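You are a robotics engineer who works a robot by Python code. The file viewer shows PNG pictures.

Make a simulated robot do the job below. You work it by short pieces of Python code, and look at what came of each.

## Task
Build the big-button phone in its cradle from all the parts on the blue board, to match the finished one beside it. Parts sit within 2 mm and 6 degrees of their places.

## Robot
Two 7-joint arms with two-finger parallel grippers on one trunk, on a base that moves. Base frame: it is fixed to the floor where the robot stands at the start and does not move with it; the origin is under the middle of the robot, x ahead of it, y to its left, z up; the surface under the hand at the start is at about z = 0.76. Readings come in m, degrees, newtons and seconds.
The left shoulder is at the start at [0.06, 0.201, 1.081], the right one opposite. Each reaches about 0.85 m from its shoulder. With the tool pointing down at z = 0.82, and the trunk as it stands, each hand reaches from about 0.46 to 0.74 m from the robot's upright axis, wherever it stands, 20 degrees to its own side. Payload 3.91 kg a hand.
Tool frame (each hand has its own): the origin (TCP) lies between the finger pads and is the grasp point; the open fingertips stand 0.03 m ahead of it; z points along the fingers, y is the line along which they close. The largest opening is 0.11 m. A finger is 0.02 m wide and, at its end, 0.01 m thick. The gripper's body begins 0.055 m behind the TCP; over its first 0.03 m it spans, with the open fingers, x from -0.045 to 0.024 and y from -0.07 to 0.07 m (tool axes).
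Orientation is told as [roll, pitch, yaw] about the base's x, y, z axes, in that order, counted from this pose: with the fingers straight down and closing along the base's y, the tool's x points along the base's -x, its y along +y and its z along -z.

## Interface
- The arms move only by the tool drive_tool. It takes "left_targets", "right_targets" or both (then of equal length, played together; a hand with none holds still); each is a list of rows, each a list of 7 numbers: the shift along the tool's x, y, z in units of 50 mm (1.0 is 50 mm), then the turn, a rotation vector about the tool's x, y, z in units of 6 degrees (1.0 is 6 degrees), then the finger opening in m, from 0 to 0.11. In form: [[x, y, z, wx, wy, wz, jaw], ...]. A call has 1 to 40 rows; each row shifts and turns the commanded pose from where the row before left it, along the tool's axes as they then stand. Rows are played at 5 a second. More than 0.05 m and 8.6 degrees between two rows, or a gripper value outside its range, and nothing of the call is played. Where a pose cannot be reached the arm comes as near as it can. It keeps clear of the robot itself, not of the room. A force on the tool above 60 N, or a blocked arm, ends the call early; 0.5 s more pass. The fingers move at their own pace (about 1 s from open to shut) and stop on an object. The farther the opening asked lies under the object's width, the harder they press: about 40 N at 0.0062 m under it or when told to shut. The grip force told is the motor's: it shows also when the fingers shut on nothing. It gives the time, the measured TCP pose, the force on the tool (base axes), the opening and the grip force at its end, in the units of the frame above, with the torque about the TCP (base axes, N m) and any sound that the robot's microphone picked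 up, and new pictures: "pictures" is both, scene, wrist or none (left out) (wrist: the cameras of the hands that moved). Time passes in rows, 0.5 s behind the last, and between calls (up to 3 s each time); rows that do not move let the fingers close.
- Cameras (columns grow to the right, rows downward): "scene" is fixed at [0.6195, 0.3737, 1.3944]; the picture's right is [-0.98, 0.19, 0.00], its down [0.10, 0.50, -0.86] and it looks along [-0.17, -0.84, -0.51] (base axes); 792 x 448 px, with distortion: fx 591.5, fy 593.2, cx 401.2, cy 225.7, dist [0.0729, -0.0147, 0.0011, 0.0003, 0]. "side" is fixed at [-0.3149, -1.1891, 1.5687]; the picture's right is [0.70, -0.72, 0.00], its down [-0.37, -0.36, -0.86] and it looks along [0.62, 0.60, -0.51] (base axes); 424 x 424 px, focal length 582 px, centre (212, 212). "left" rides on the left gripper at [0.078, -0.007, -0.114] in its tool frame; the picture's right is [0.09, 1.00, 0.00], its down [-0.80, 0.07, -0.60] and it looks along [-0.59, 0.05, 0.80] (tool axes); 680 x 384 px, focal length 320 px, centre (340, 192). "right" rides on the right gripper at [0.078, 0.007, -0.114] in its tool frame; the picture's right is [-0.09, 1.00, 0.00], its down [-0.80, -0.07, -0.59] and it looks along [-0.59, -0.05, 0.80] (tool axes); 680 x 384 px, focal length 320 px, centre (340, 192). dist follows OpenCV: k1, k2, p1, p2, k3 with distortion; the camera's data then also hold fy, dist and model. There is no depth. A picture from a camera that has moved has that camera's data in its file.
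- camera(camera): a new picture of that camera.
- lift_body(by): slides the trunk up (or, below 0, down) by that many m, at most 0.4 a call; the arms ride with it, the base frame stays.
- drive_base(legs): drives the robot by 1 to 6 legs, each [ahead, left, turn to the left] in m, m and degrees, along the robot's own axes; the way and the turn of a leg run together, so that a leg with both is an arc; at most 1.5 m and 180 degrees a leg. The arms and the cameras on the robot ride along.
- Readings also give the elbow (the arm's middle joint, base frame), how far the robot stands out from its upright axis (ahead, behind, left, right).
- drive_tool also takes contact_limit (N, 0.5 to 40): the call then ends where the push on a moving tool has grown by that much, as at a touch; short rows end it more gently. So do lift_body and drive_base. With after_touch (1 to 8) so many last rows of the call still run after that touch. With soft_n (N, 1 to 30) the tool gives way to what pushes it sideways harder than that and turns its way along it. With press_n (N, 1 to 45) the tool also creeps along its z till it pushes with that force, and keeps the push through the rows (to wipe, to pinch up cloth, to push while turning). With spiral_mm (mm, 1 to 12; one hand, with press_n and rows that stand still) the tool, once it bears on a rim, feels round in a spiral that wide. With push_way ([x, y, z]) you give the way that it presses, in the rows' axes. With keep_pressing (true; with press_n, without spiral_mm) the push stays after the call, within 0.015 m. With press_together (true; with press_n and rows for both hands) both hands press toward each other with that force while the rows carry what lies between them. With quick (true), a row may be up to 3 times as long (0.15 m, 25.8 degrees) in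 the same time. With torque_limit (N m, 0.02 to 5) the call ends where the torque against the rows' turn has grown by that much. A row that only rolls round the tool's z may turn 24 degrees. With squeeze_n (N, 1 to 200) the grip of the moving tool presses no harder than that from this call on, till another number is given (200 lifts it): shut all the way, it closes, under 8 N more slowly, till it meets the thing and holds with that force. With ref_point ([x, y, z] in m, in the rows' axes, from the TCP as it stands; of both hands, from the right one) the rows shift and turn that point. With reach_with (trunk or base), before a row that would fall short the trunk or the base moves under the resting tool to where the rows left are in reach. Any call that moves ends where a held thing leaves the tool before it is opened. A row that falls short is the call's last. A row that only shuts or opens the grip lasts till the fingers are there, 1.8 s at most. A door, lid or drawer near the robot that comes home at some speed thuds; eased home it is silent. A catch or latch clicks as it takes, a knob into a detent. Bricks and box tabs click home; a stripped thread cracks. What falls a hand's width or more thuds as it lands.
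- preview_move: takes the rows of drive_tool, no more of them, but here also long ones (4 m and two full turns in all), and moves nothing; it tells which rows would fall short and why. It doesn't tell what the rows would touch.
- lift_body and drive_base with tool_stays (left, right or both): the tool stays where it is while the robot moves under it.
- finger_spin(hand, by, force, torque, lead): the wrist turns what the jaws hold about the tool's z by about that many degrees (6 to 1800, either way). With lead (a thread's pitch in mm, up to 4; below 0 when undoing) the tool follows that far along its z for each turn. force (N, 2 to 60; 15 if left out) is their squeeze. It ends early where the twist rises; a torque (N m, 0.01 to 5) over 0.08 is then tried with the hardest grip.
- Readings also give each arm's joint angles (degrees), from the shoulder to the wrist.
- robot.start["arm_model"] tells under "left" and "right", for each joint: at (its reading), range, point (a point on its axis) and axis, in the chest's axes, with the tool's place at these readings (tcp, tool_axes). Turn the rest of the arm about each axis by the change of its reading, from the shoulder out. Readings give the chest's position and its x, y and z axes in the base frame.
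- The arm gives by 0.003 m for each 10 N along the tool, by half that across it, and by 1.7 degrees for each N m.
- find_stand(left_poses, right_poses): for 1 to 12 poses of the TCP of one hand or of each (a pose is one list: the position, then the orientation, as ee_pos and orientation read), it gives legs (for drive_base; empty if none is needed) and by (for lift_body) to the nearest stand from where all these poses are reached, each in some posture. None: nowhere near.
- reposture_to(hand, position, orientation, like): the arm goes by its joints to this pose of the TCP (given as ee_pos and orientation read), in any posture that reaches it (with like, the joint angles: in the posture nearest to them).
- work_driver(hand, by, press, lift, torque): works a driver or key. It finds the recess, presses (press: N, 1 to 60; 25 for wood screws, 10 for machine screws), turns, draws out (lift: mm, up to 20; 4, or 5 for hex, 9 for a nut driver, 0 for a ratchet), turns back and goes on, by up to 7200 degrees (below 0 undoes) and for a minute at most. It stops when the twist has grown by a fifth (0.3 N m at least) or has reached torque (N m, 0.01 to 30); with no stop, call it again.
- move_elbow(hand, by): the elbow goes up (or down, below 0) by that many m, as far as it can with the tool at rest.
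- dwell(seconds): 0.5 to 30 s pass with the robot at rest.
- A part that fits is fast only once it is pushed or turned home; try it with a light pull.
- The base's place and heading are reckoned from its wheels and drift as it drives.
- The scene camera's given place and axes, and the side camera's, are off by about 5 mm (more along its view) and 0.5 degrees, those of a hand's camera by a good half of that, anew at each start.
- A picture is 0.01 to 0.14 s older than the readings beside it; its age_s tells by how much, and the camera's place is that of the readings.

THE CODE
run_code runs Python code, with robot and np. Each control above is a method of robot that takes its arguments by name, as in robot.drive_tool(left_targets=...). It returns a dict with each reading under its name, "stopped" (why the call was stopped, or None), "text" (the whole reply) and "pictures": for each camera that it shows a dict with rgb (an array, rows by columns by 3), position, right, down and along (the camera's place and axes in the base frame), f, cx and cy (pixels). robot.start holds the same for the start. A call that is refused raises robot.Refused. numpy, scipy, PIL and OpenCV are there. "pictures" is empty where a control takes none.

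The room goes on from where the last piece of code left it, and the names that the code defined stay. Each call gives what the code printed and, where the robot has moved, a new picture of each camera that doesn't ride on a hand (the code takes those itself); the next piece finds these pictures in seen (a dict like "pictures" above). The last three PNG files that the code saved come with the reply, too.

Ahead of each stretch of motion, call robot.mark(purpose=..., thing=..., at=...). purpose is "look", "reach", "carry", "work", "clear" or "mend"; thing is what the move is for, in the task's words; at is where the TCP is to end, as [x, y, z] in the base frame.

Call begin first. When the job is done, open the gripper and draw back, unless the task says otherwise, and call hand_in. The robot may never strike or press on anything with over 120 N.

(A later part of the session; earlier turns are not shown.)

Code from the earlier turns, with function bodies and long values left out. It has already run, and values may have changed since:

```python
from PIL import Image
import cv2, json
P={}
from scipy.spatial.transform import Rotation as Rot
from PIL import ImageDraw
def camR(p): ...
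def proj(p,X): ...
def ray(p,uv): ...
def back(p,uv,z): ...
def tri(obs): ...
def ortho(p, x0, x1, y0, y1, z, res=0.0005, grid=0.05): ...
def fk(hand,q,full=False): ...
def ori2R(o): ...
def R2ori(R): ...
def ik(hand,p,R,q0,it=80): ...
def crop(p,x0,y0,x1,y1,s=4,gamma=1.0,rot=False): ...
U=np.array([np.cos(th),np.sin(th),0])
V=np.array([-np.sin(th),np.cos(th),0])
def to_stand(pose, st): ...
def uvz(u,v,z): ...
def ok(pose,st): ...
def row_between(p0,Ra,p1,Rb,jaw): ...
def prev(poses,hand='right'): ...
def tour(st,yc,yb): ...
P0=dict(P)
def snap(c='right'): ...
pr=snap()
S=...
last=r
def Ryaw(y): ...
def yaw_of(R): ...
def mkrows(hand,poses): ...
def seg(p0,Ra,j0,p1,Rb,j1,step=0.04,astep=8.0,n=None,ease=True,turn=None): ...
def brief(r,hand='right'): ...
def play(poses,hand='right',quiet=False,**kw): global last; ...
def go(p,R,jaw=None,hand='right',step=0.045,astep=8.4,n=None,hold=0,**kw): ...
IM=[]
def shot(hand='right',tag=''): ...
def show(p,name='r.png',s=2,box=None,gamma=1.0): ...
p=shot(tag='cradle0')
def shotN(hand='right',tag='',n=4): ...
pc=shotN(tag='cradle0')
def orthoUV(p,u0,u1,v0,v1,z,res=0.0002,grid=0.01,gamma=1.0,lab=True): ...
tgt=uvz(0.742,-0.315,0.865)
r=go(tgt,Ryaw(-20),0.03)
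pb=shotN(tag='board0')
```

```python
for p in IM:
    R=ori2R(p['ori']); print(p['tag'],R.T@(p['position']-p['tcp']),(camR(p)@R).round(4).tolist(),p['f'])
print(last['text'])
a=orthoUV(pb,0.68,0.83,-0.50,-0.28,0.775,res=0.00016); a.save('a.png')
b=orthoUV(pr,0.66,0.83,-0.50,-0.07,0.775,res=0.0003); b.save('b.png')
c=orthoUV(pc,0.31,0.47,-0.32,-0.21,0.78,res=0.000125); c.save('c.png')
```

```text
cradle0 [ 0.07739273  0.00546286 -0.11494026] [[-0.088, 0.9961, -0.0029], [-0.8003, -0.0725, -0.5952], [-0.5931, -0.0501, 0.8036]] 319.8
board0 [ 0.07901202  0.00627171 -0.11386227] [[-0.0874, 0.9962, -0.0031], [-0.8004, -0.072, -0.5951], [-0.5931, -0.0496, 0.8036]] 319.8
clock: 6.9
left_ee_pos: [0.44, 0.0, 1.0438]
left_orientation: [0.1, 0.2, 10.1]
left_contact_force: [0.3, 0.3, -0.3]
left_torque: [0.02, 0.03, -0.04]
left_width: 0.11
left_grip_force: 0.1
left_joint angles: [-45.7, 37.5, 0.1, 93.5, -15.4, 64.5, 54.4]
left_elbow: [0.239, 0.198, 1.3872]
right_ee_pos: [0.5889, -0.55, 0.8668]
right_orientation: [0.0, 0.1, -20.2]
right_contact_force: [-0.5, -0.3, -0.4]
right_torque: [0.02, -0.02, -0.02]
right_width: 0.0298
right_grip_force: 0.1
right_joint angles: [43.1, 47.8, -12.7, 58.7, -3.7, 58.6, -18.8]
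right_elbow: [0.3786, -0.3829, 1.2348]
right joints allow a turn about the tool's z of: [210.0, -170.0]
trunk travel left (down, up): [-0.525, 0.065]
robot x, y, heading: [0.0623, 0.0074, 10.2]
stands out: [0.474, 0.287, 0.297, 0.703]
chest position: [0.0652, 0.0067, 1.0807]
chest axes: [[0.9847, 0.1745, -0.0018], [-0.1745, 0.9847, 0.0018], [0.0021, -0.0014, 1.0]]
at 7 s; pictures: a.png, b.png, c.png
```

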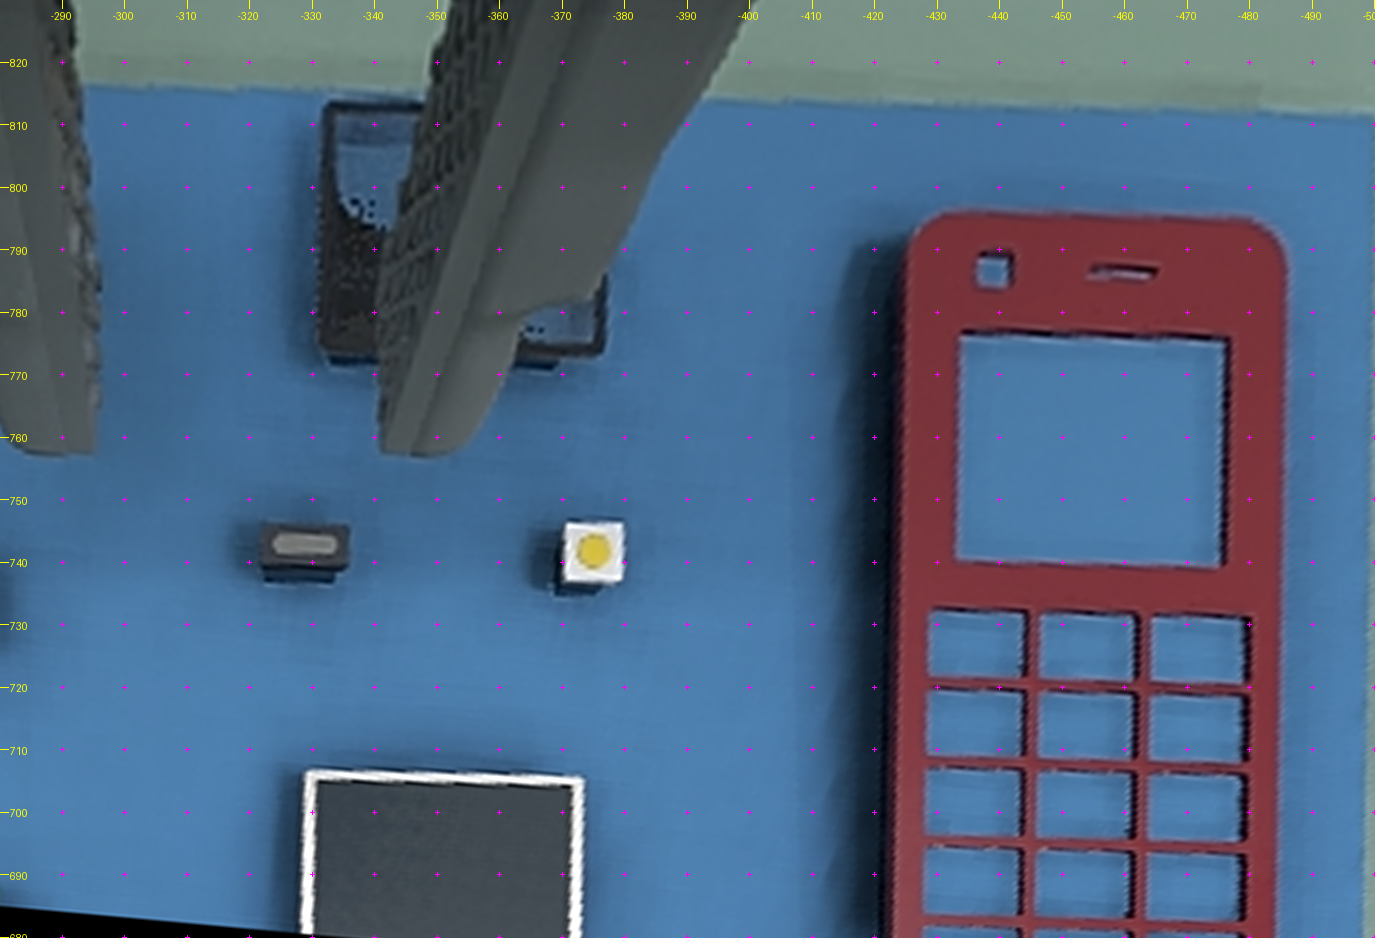

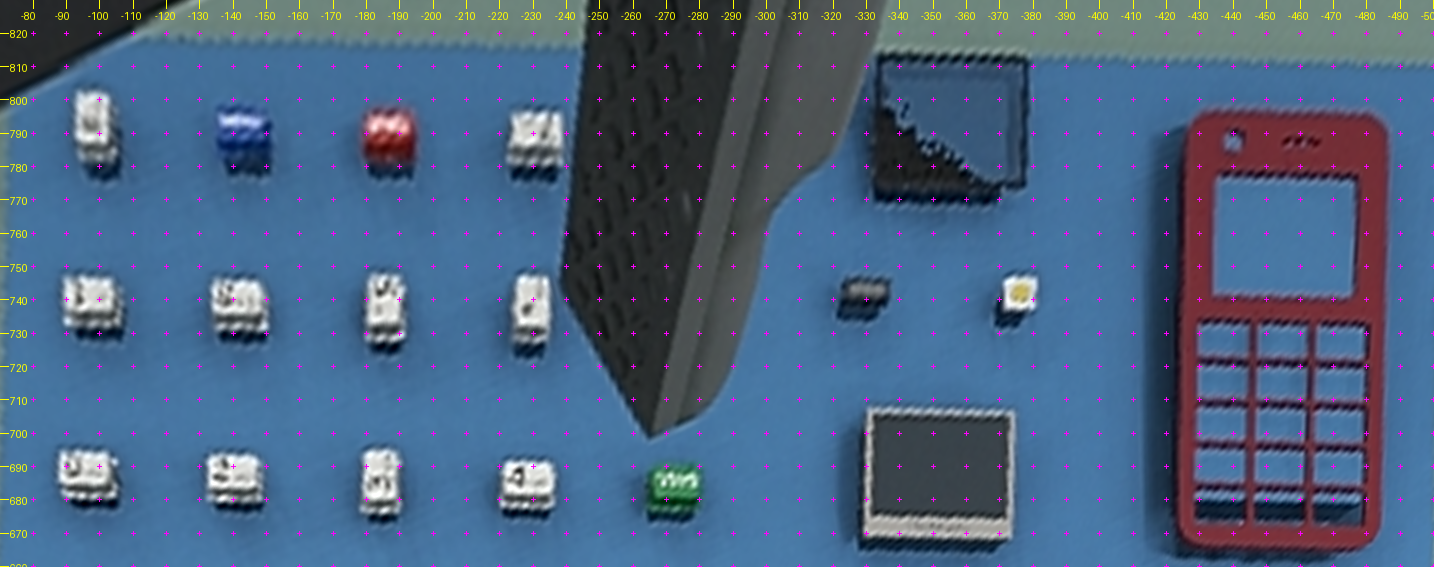

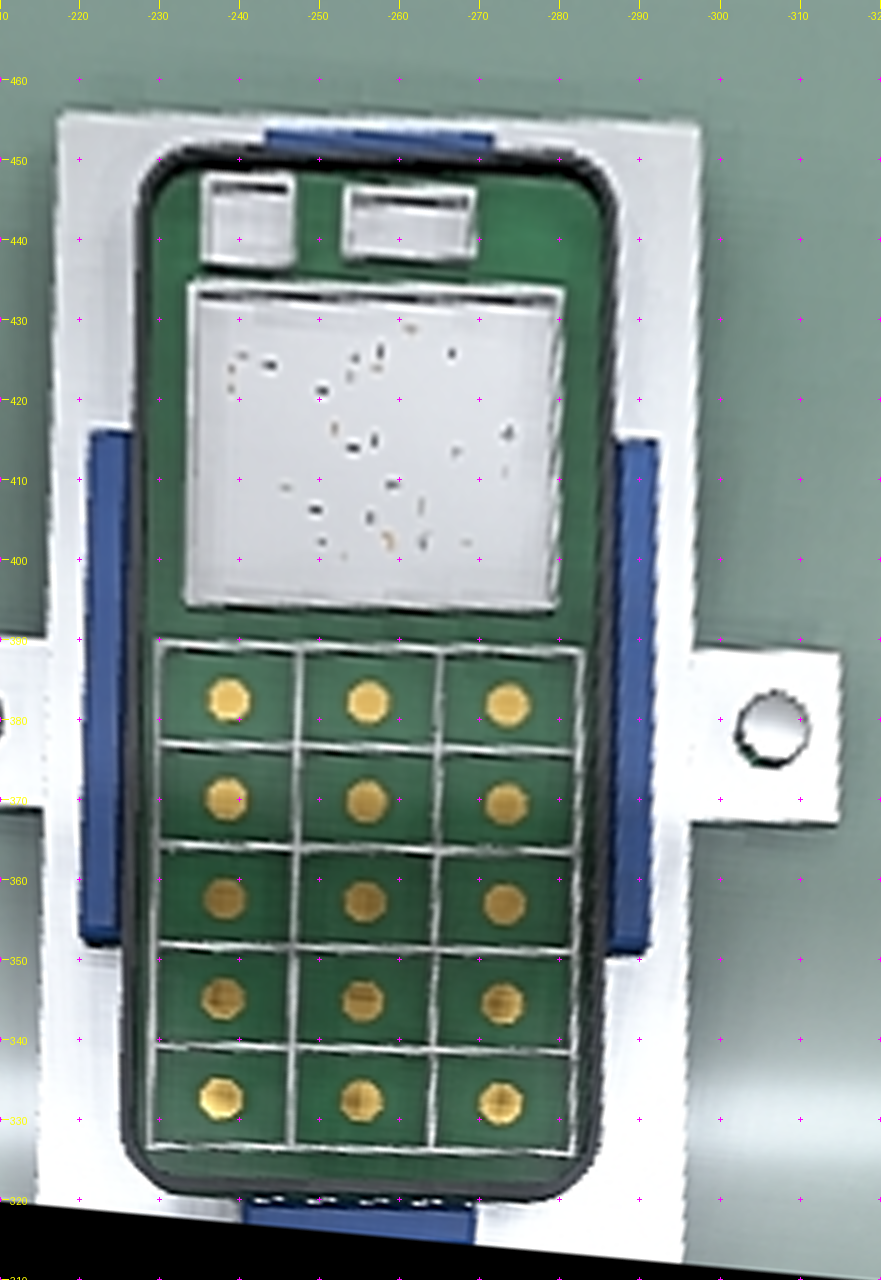

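```python
for p,c in zip(IM,[uvz(0.375,-0.262,0.865),uvz(0.742,-0.315,0.865)]):
    R=Ryaw(-20); print(p['tag'],R.T@(p['position']-np.array(c)))
for h in ['left','right']:
    p=P0[h]; R=ori2R(robot.start[h+'_orientation']); print(h,R.T@(p['position']-np.array(robot.start[h+'_ee_pos'])))
crop(P0['left'],95,0,225,135,9,0.7,True).save('a.png')
crop(pr,355,0,465,90,12,0.7,True).save('b.png')
acc=np.mean([snap('side')['rgb'] for i in range(6)],0).astype(np.uint8); ps=dict(P0['side']); ps['rgb']=acc
acc=np.mean([snap('scene')['rgb'] for i in range(6)],0).astype(np.uint8); pS=dict(P0['scene']); pS['rgb']=acc
im=Image.new('RGB',(1500,900))
im.paste(crop(pS,420,290,515,380,9,0.7),(0,0)); im.paste(crop(ps,112,210,180,272,9,0.7),(870,0)); im.save('c.png')
```

```text
cradle0 [ 0.07826591  0.00605358 -0.1155    ]
board0 [ 0.07929473  0.0061315  -0.1158    ]
left [ 0.07788854 -0.00663595 -0.1159    ]
right [ 0.07778766  0.00733822 -0.11598737]
at 7 s; pictures: a.png, b.png, c.png
```

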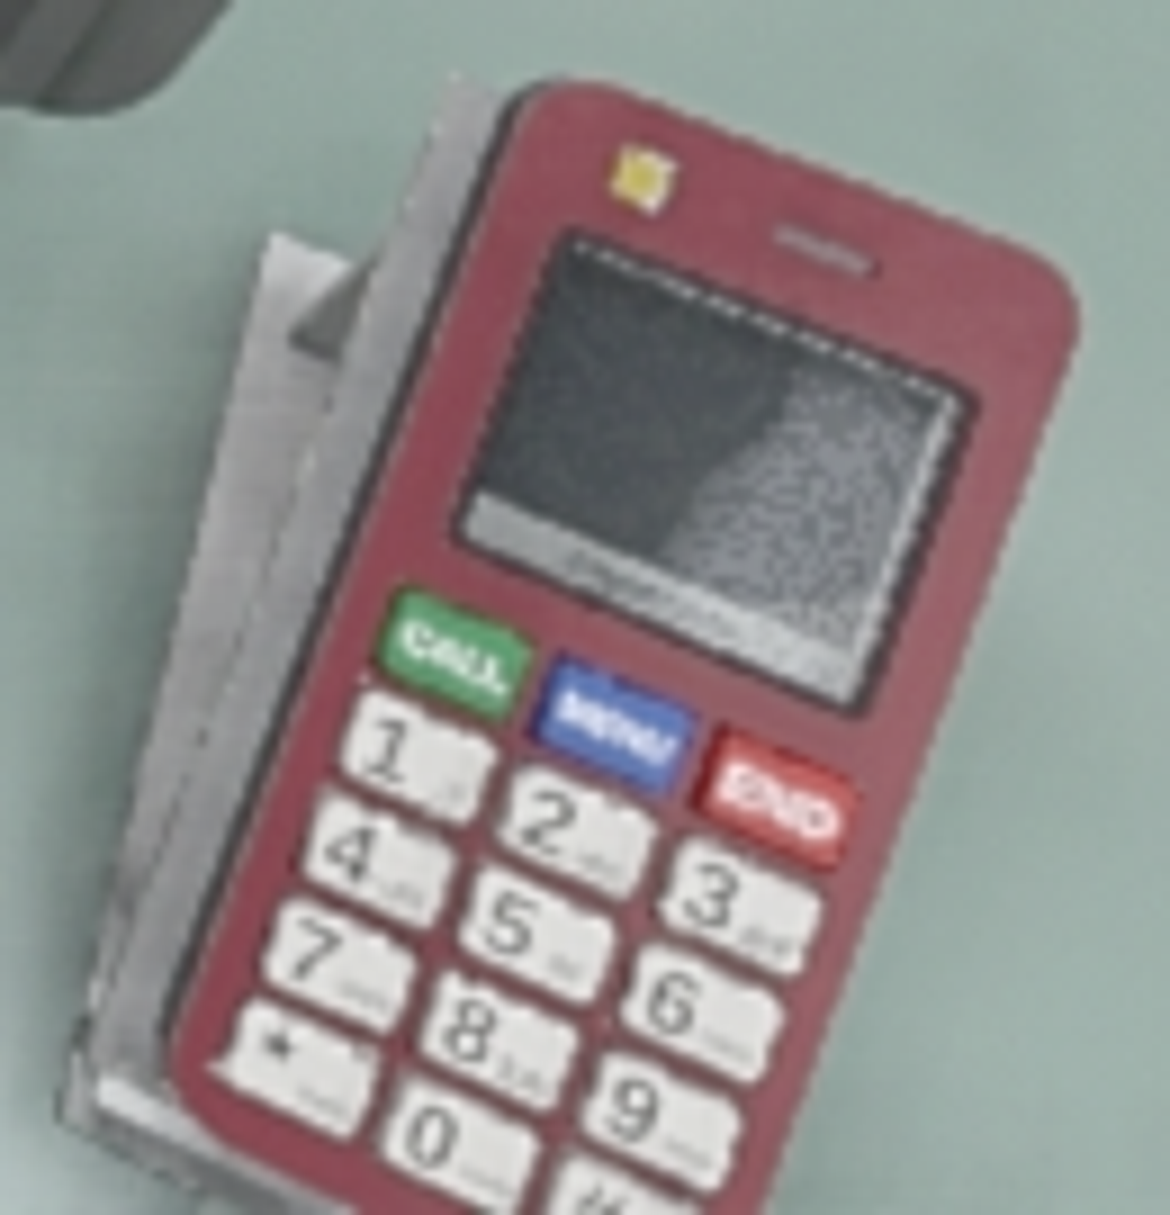

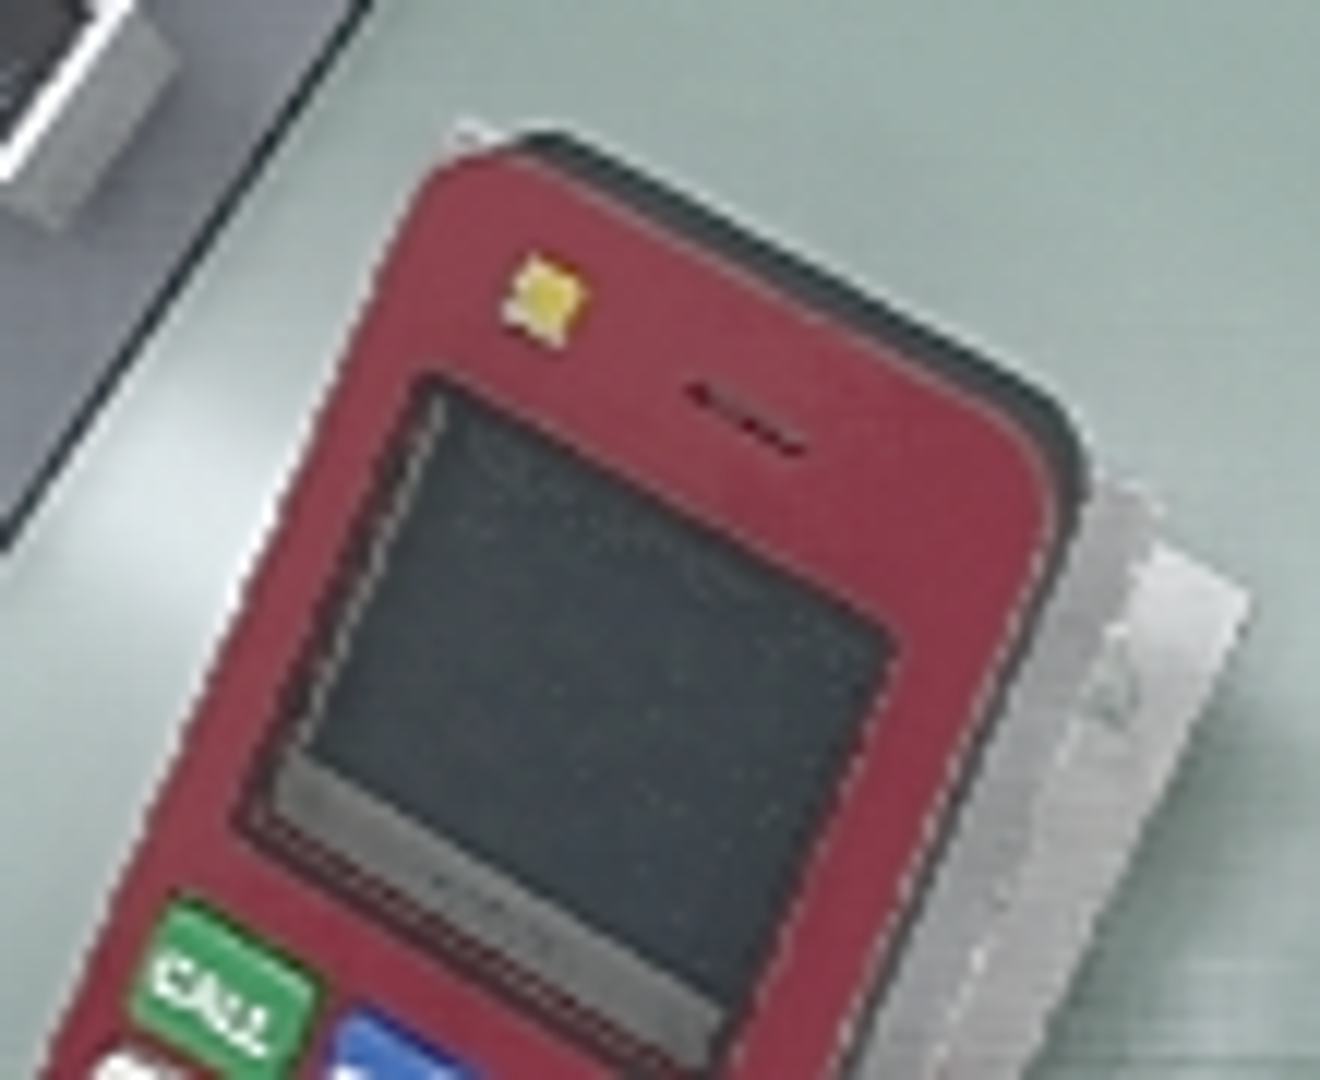

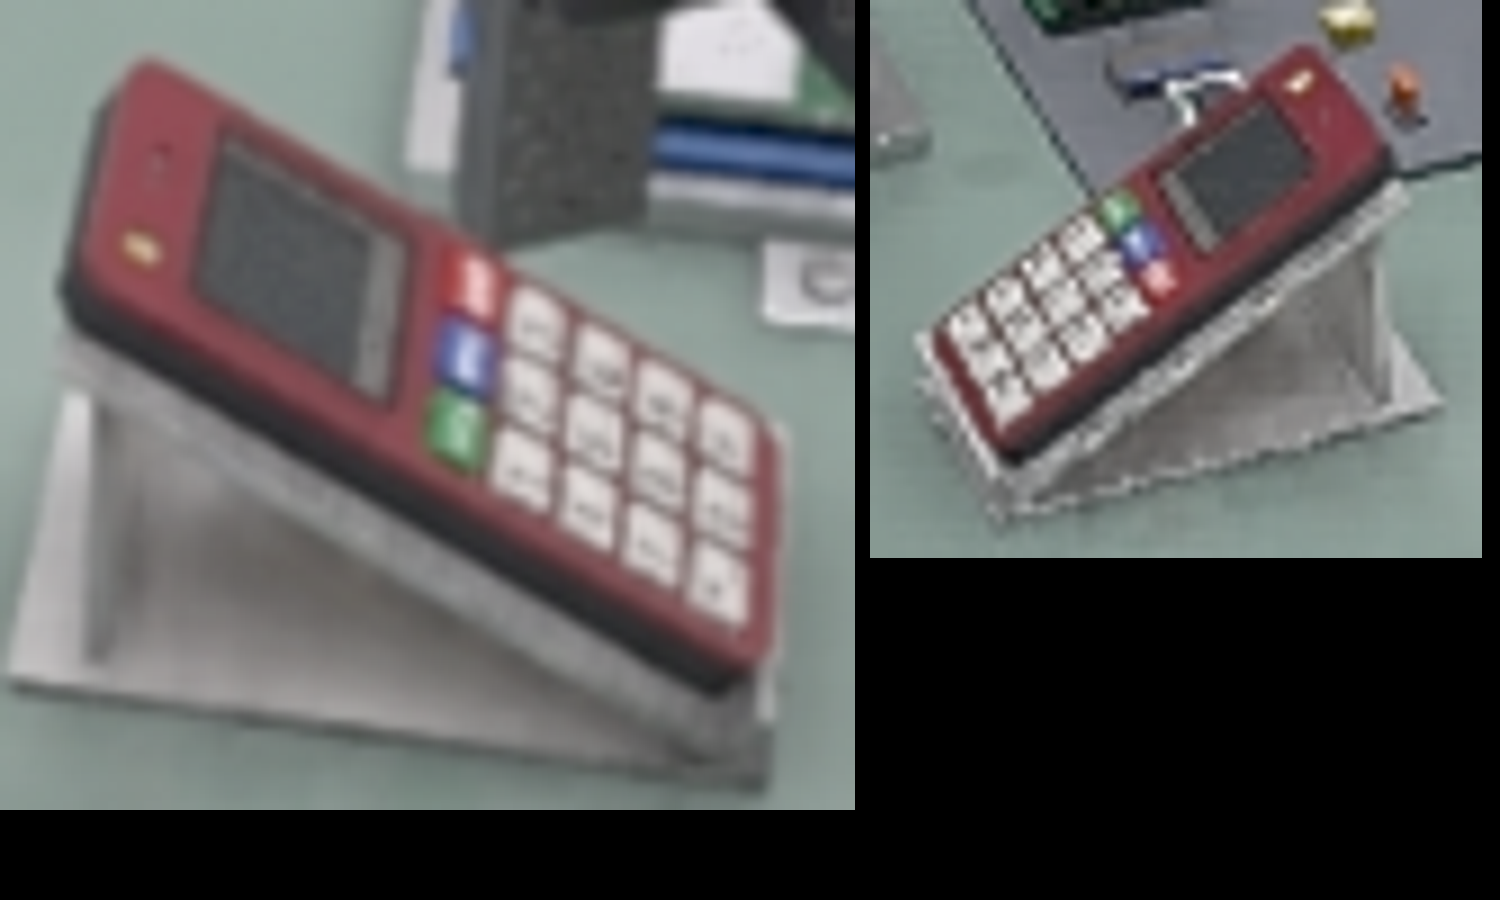

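```python
rc=robot.camera(camera='right'); print([k for k in rc.keys()]); print(rc['text'])
CAM0=dict(position=np.array([0.078,0.007,-0.114]),R=camR(pb)@ori2R(pb['ori']))
def camtool(C):
    return dict(position=C['position'],right=C['R'][0],down=C['R'][1],along=C['R'][2],f=319.8,cx=340.,cy=192.)
def overlay(rgb,box,s,polys,gamma=0.7,rot=True):
    x0,y0,x1,y1=box
    im=crop({'rgb':rgb},x0,y0,x1,y1,s,gamma); d=ImageDraw.Draw(im)
    for uv,col in polys:
        q=[((a-x0)*s,(b-y0)*s) for a,b in uv]
        if len(q)==1: a,b=q[0]; d.line([(a-4,b),(a+4,b)],fill=col); d.line([(a,b-4),(a,b+4)],fill=col)
        else: d.line(q,fill=col,width=1)
    return im.rotate(180) if rot else im
def fingers(w):
    out=[]
    for s in (1,-1):
        y=s*w/2; y2=s*(w/2+0.01)
        out.append(np.array([[0.01,y,0.0],[0.01,y,0.03],[-0.01,y,0.03],[-0.01,y,0.0]]))
        out.append(np.array([[0.01,y,0.03],[0.01,y2,0.03],[0.01,y2,0.02]]))
    return out
ct=camtool(CAM0)
overlay(pb['rgb'],(260,110,420,240),9,[(proj(ct,f),(255,0,0)) for f in fingers(0.03)]).save('a.png')
overlay(P0['right']['rgb'],(160,110,520,240),4,[(proj(ct,f),(255,0,0)) for f in fingers(0.11)]).save('b.png')
overlay(pc['rgb'],(180,100,500,240),5,[(proj(ct,f),(255,0,0)) for f in fingers(0.09)]).save('c.png')
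```

```text
['stopped', 'text', 'taken', 'pictures']
taken
at 7 s; pictures: a.png, b.png, c.png
```

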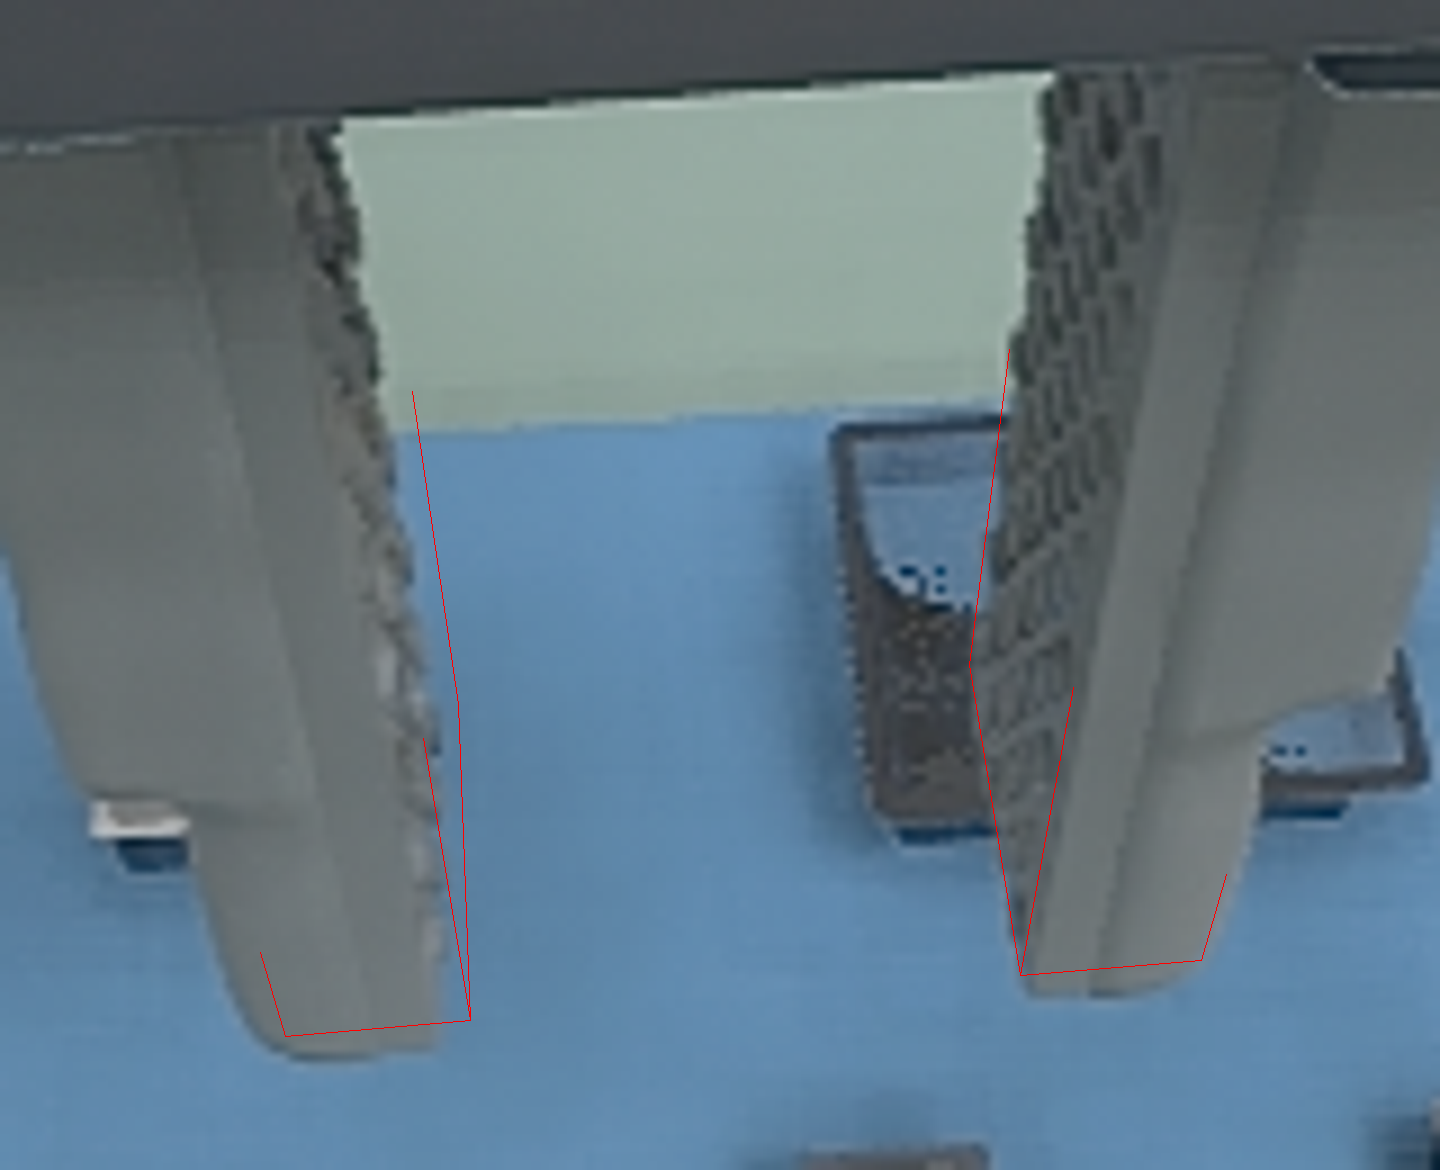

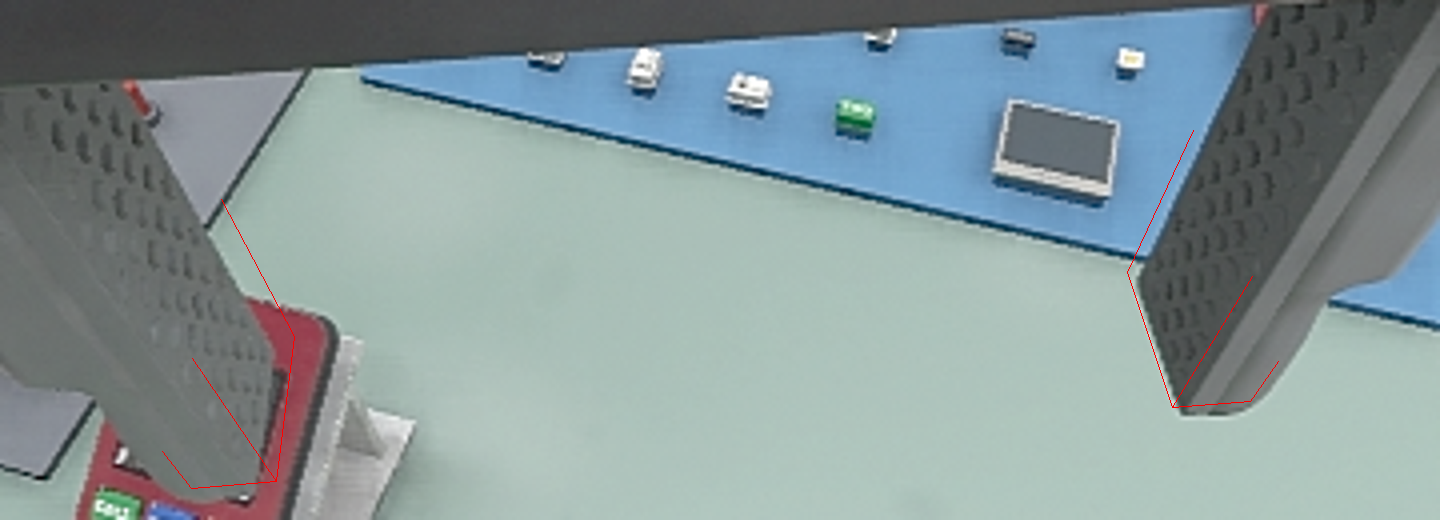

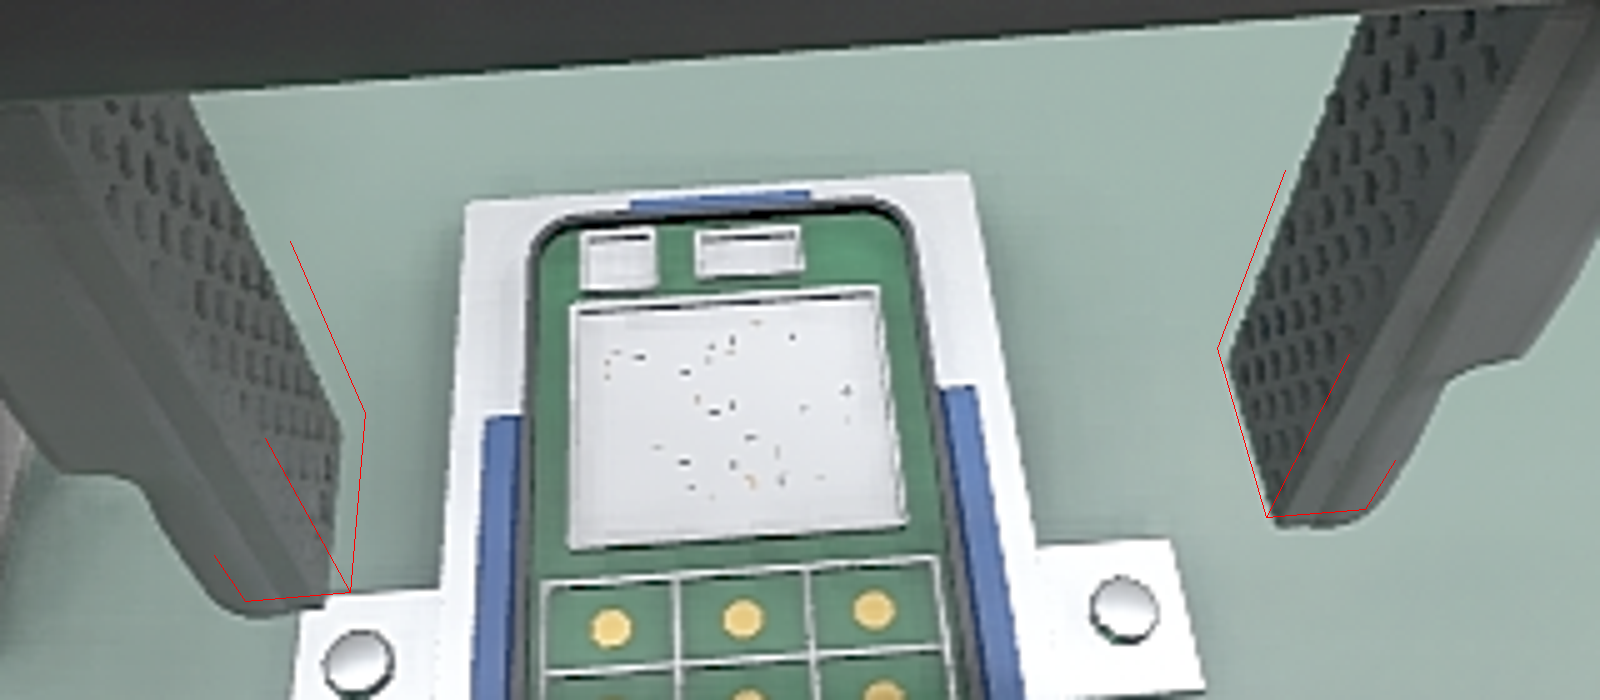

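```python
from scipy.optimize import least_squares
FING=[(0.03,1,1,(371.3,123.6)),(0.03,-1,1,(306,129.4)),(0.03,-1,-1,(312,163.3)),
      (0.11,1,1,(456.5,116.5)),(0.11,1,-1,(451.75,151.25)),(0.11,-1,1,(224.5,136.25)),(0.11,-1,-1,(235.5,169.25)),
      (0.09,1,1,(434.8,118.6)),(0.09,1,-1,(431.6,153.4)),(0.09,-1,1,(244.6,134.6)),(0.09,-1,-1,(254.2,167.4))]
def mkcam(x): return dict(position=CAM0['position']+x[:3]*1e-3,R=CAM0['R']@Rot.from_rotvec(np.radians(x[3:6])).as_matrix().T)
def fres(x,sig=0.6):
    ct=camtool(mkcam(x)); out=[]
    for w,sy,sx,uv in FING:
        X=[sx*(0.01+x[6]*1e-3),sy*(w/2+x[7]*1e-3),0.03]
        out+=list((proj(ct,X)-uv)/sig)
    return out
def res(x): return np.r_[fres(x),x[:3]/3,x[3:6]/0.3,x[6]/0.5,x[7]/0.5]
s=least_squares(res,np.zeros(8)); print(s.x.round(2),np.round(fres(s.x,1),1)); print(np.sqrt(np.diag(np.linalg.inv(s.jac.T@s.jac))).round(2))
XC=s.x.copy()
def wcam(p,x=None,pose=None):
    # world camera from a tcp pose and the refined mount
    C=mkcam(XC if x is None else x)
    if pose is None:
        R=camR(p).T@CAM0['R']; R=R; t=np.array(p['position'])-R@np.array([0.078,0.007,-0.115])
    else: t,R=pose
    Rc=C['R']@R.T
    q=dict(p); q.update(position=t+R@C['position'],right=Rc[0],down=Rc[1],along=Rc[2]); return q
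def uvof(X): X=np.asarray(X); return np.array([X@U,X@V,X[...,2]]).T
def px(p,u,v,z): return proj(p,np.array(uvz(u/1000,v/1000,z)))
for n,a,b in [('led',(741.8,-375.0),(742.3,-376.2)),('spk',(743,-328.7),(742.8,-329.6)),('hole',(786.5,-439.2),(787.5,-440.2)),('win',(776.5,-433.3),(777.7,-434.3)),('dispTL',(706.7,-329),(707.8,-330)),('dispTR',(705.7,-373.5),(706.8,-374.2))]:
    X,e=tri([(wcam(pb),px(pb,*a,0.775)),(wcam(pr),px(pr,*b,0.775))]); print(n,(uvof(X)*1000).round(1),e)
```

```text
[-2.99 -1.05  2.83 -0.11 -0.05  0.13 -0.54  0.56] [-0.3  0.2  0.1 -0.1 -0.3 -0.3 -0.  -0.  -0.   0.5  0.   0.   0.  -0.2
  0.1 -0.3  0.1 -0.   0.1 -0.   0.2  0.2]
[0.8  0.77 0.79 0.24 0.28 0.15 0.11 0.21]
led [ 745.1 -375.8  770.4] [array([0.4, 0. ]), array([-0.2, -0.1])]
spk [ 747.3 -329.7  768.3] [array([0.2, 0.1]), array([-0.1, -0.1])]
hole [ 787.6 -438.1  773.7] [array([ 0.4, -0.2]), array([-0.3,  0. ])]
win [ 777.6 -432.   774. ] [array([ 0.5, -0.2]), array([-0.3, -0. ])]
dispTL [ 710.  -329.3  771.5] [array([0.7, 0.3]), array([-0.3, -0.2])]
dispTR [ 708.7 -373.4  771.9] [array([1. , 0.1]), array([-0.5, -0.2])]
at 7 s; pictures: none, as the robot has not moved
```

```python
pb['cmd']=(np.array(uvz(0.742,-0.315,0.865)),Ryaw(-20)); pc['cmd']=(np.array(uvz(0.375,-0.262,0.865)),Ryaw(-20))
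def look(tag,n=4,hand='right'):
    p=shotN(hand,tag,n); p['cmd']=(S[hand]['p'].copy(),S[hand]['R'].copy()); return p
tgt=uvz(0.746,-0.3295,0.818)
robot.mark(purpose='reach',thing='earpiece on the blue board',at=[float(x) for x in tgt])
r=go(tgt,Ryaw(-20.8),0.026,step=0.02)
pb1=look('board1'); show(pb1)
show(pb1,'r2.png',8,(250,40,440,200))
show(pb1,'r3.png',6,(420,40,680,220))
print(Ryaw(-20.8).T@(pb1['position']-np.array(tgt)))
```

```text
t 8.3 pos [ 0.5879 -0.5647  0.8183] err mm [-0.4  0.1  0.3] ori [0.2, 0.1, -20.7] F [0.2, -0.8, -0.5] w 0.0258 g 0.1 | stop: None ["right joints allow a turn about the tool's z of: [210.0, -170.0]"]
[ 0.07949308  0.0064688  -0.1151    ]
at 8 s; pictures: scene, side, r.png, r2.png, r3.png
```

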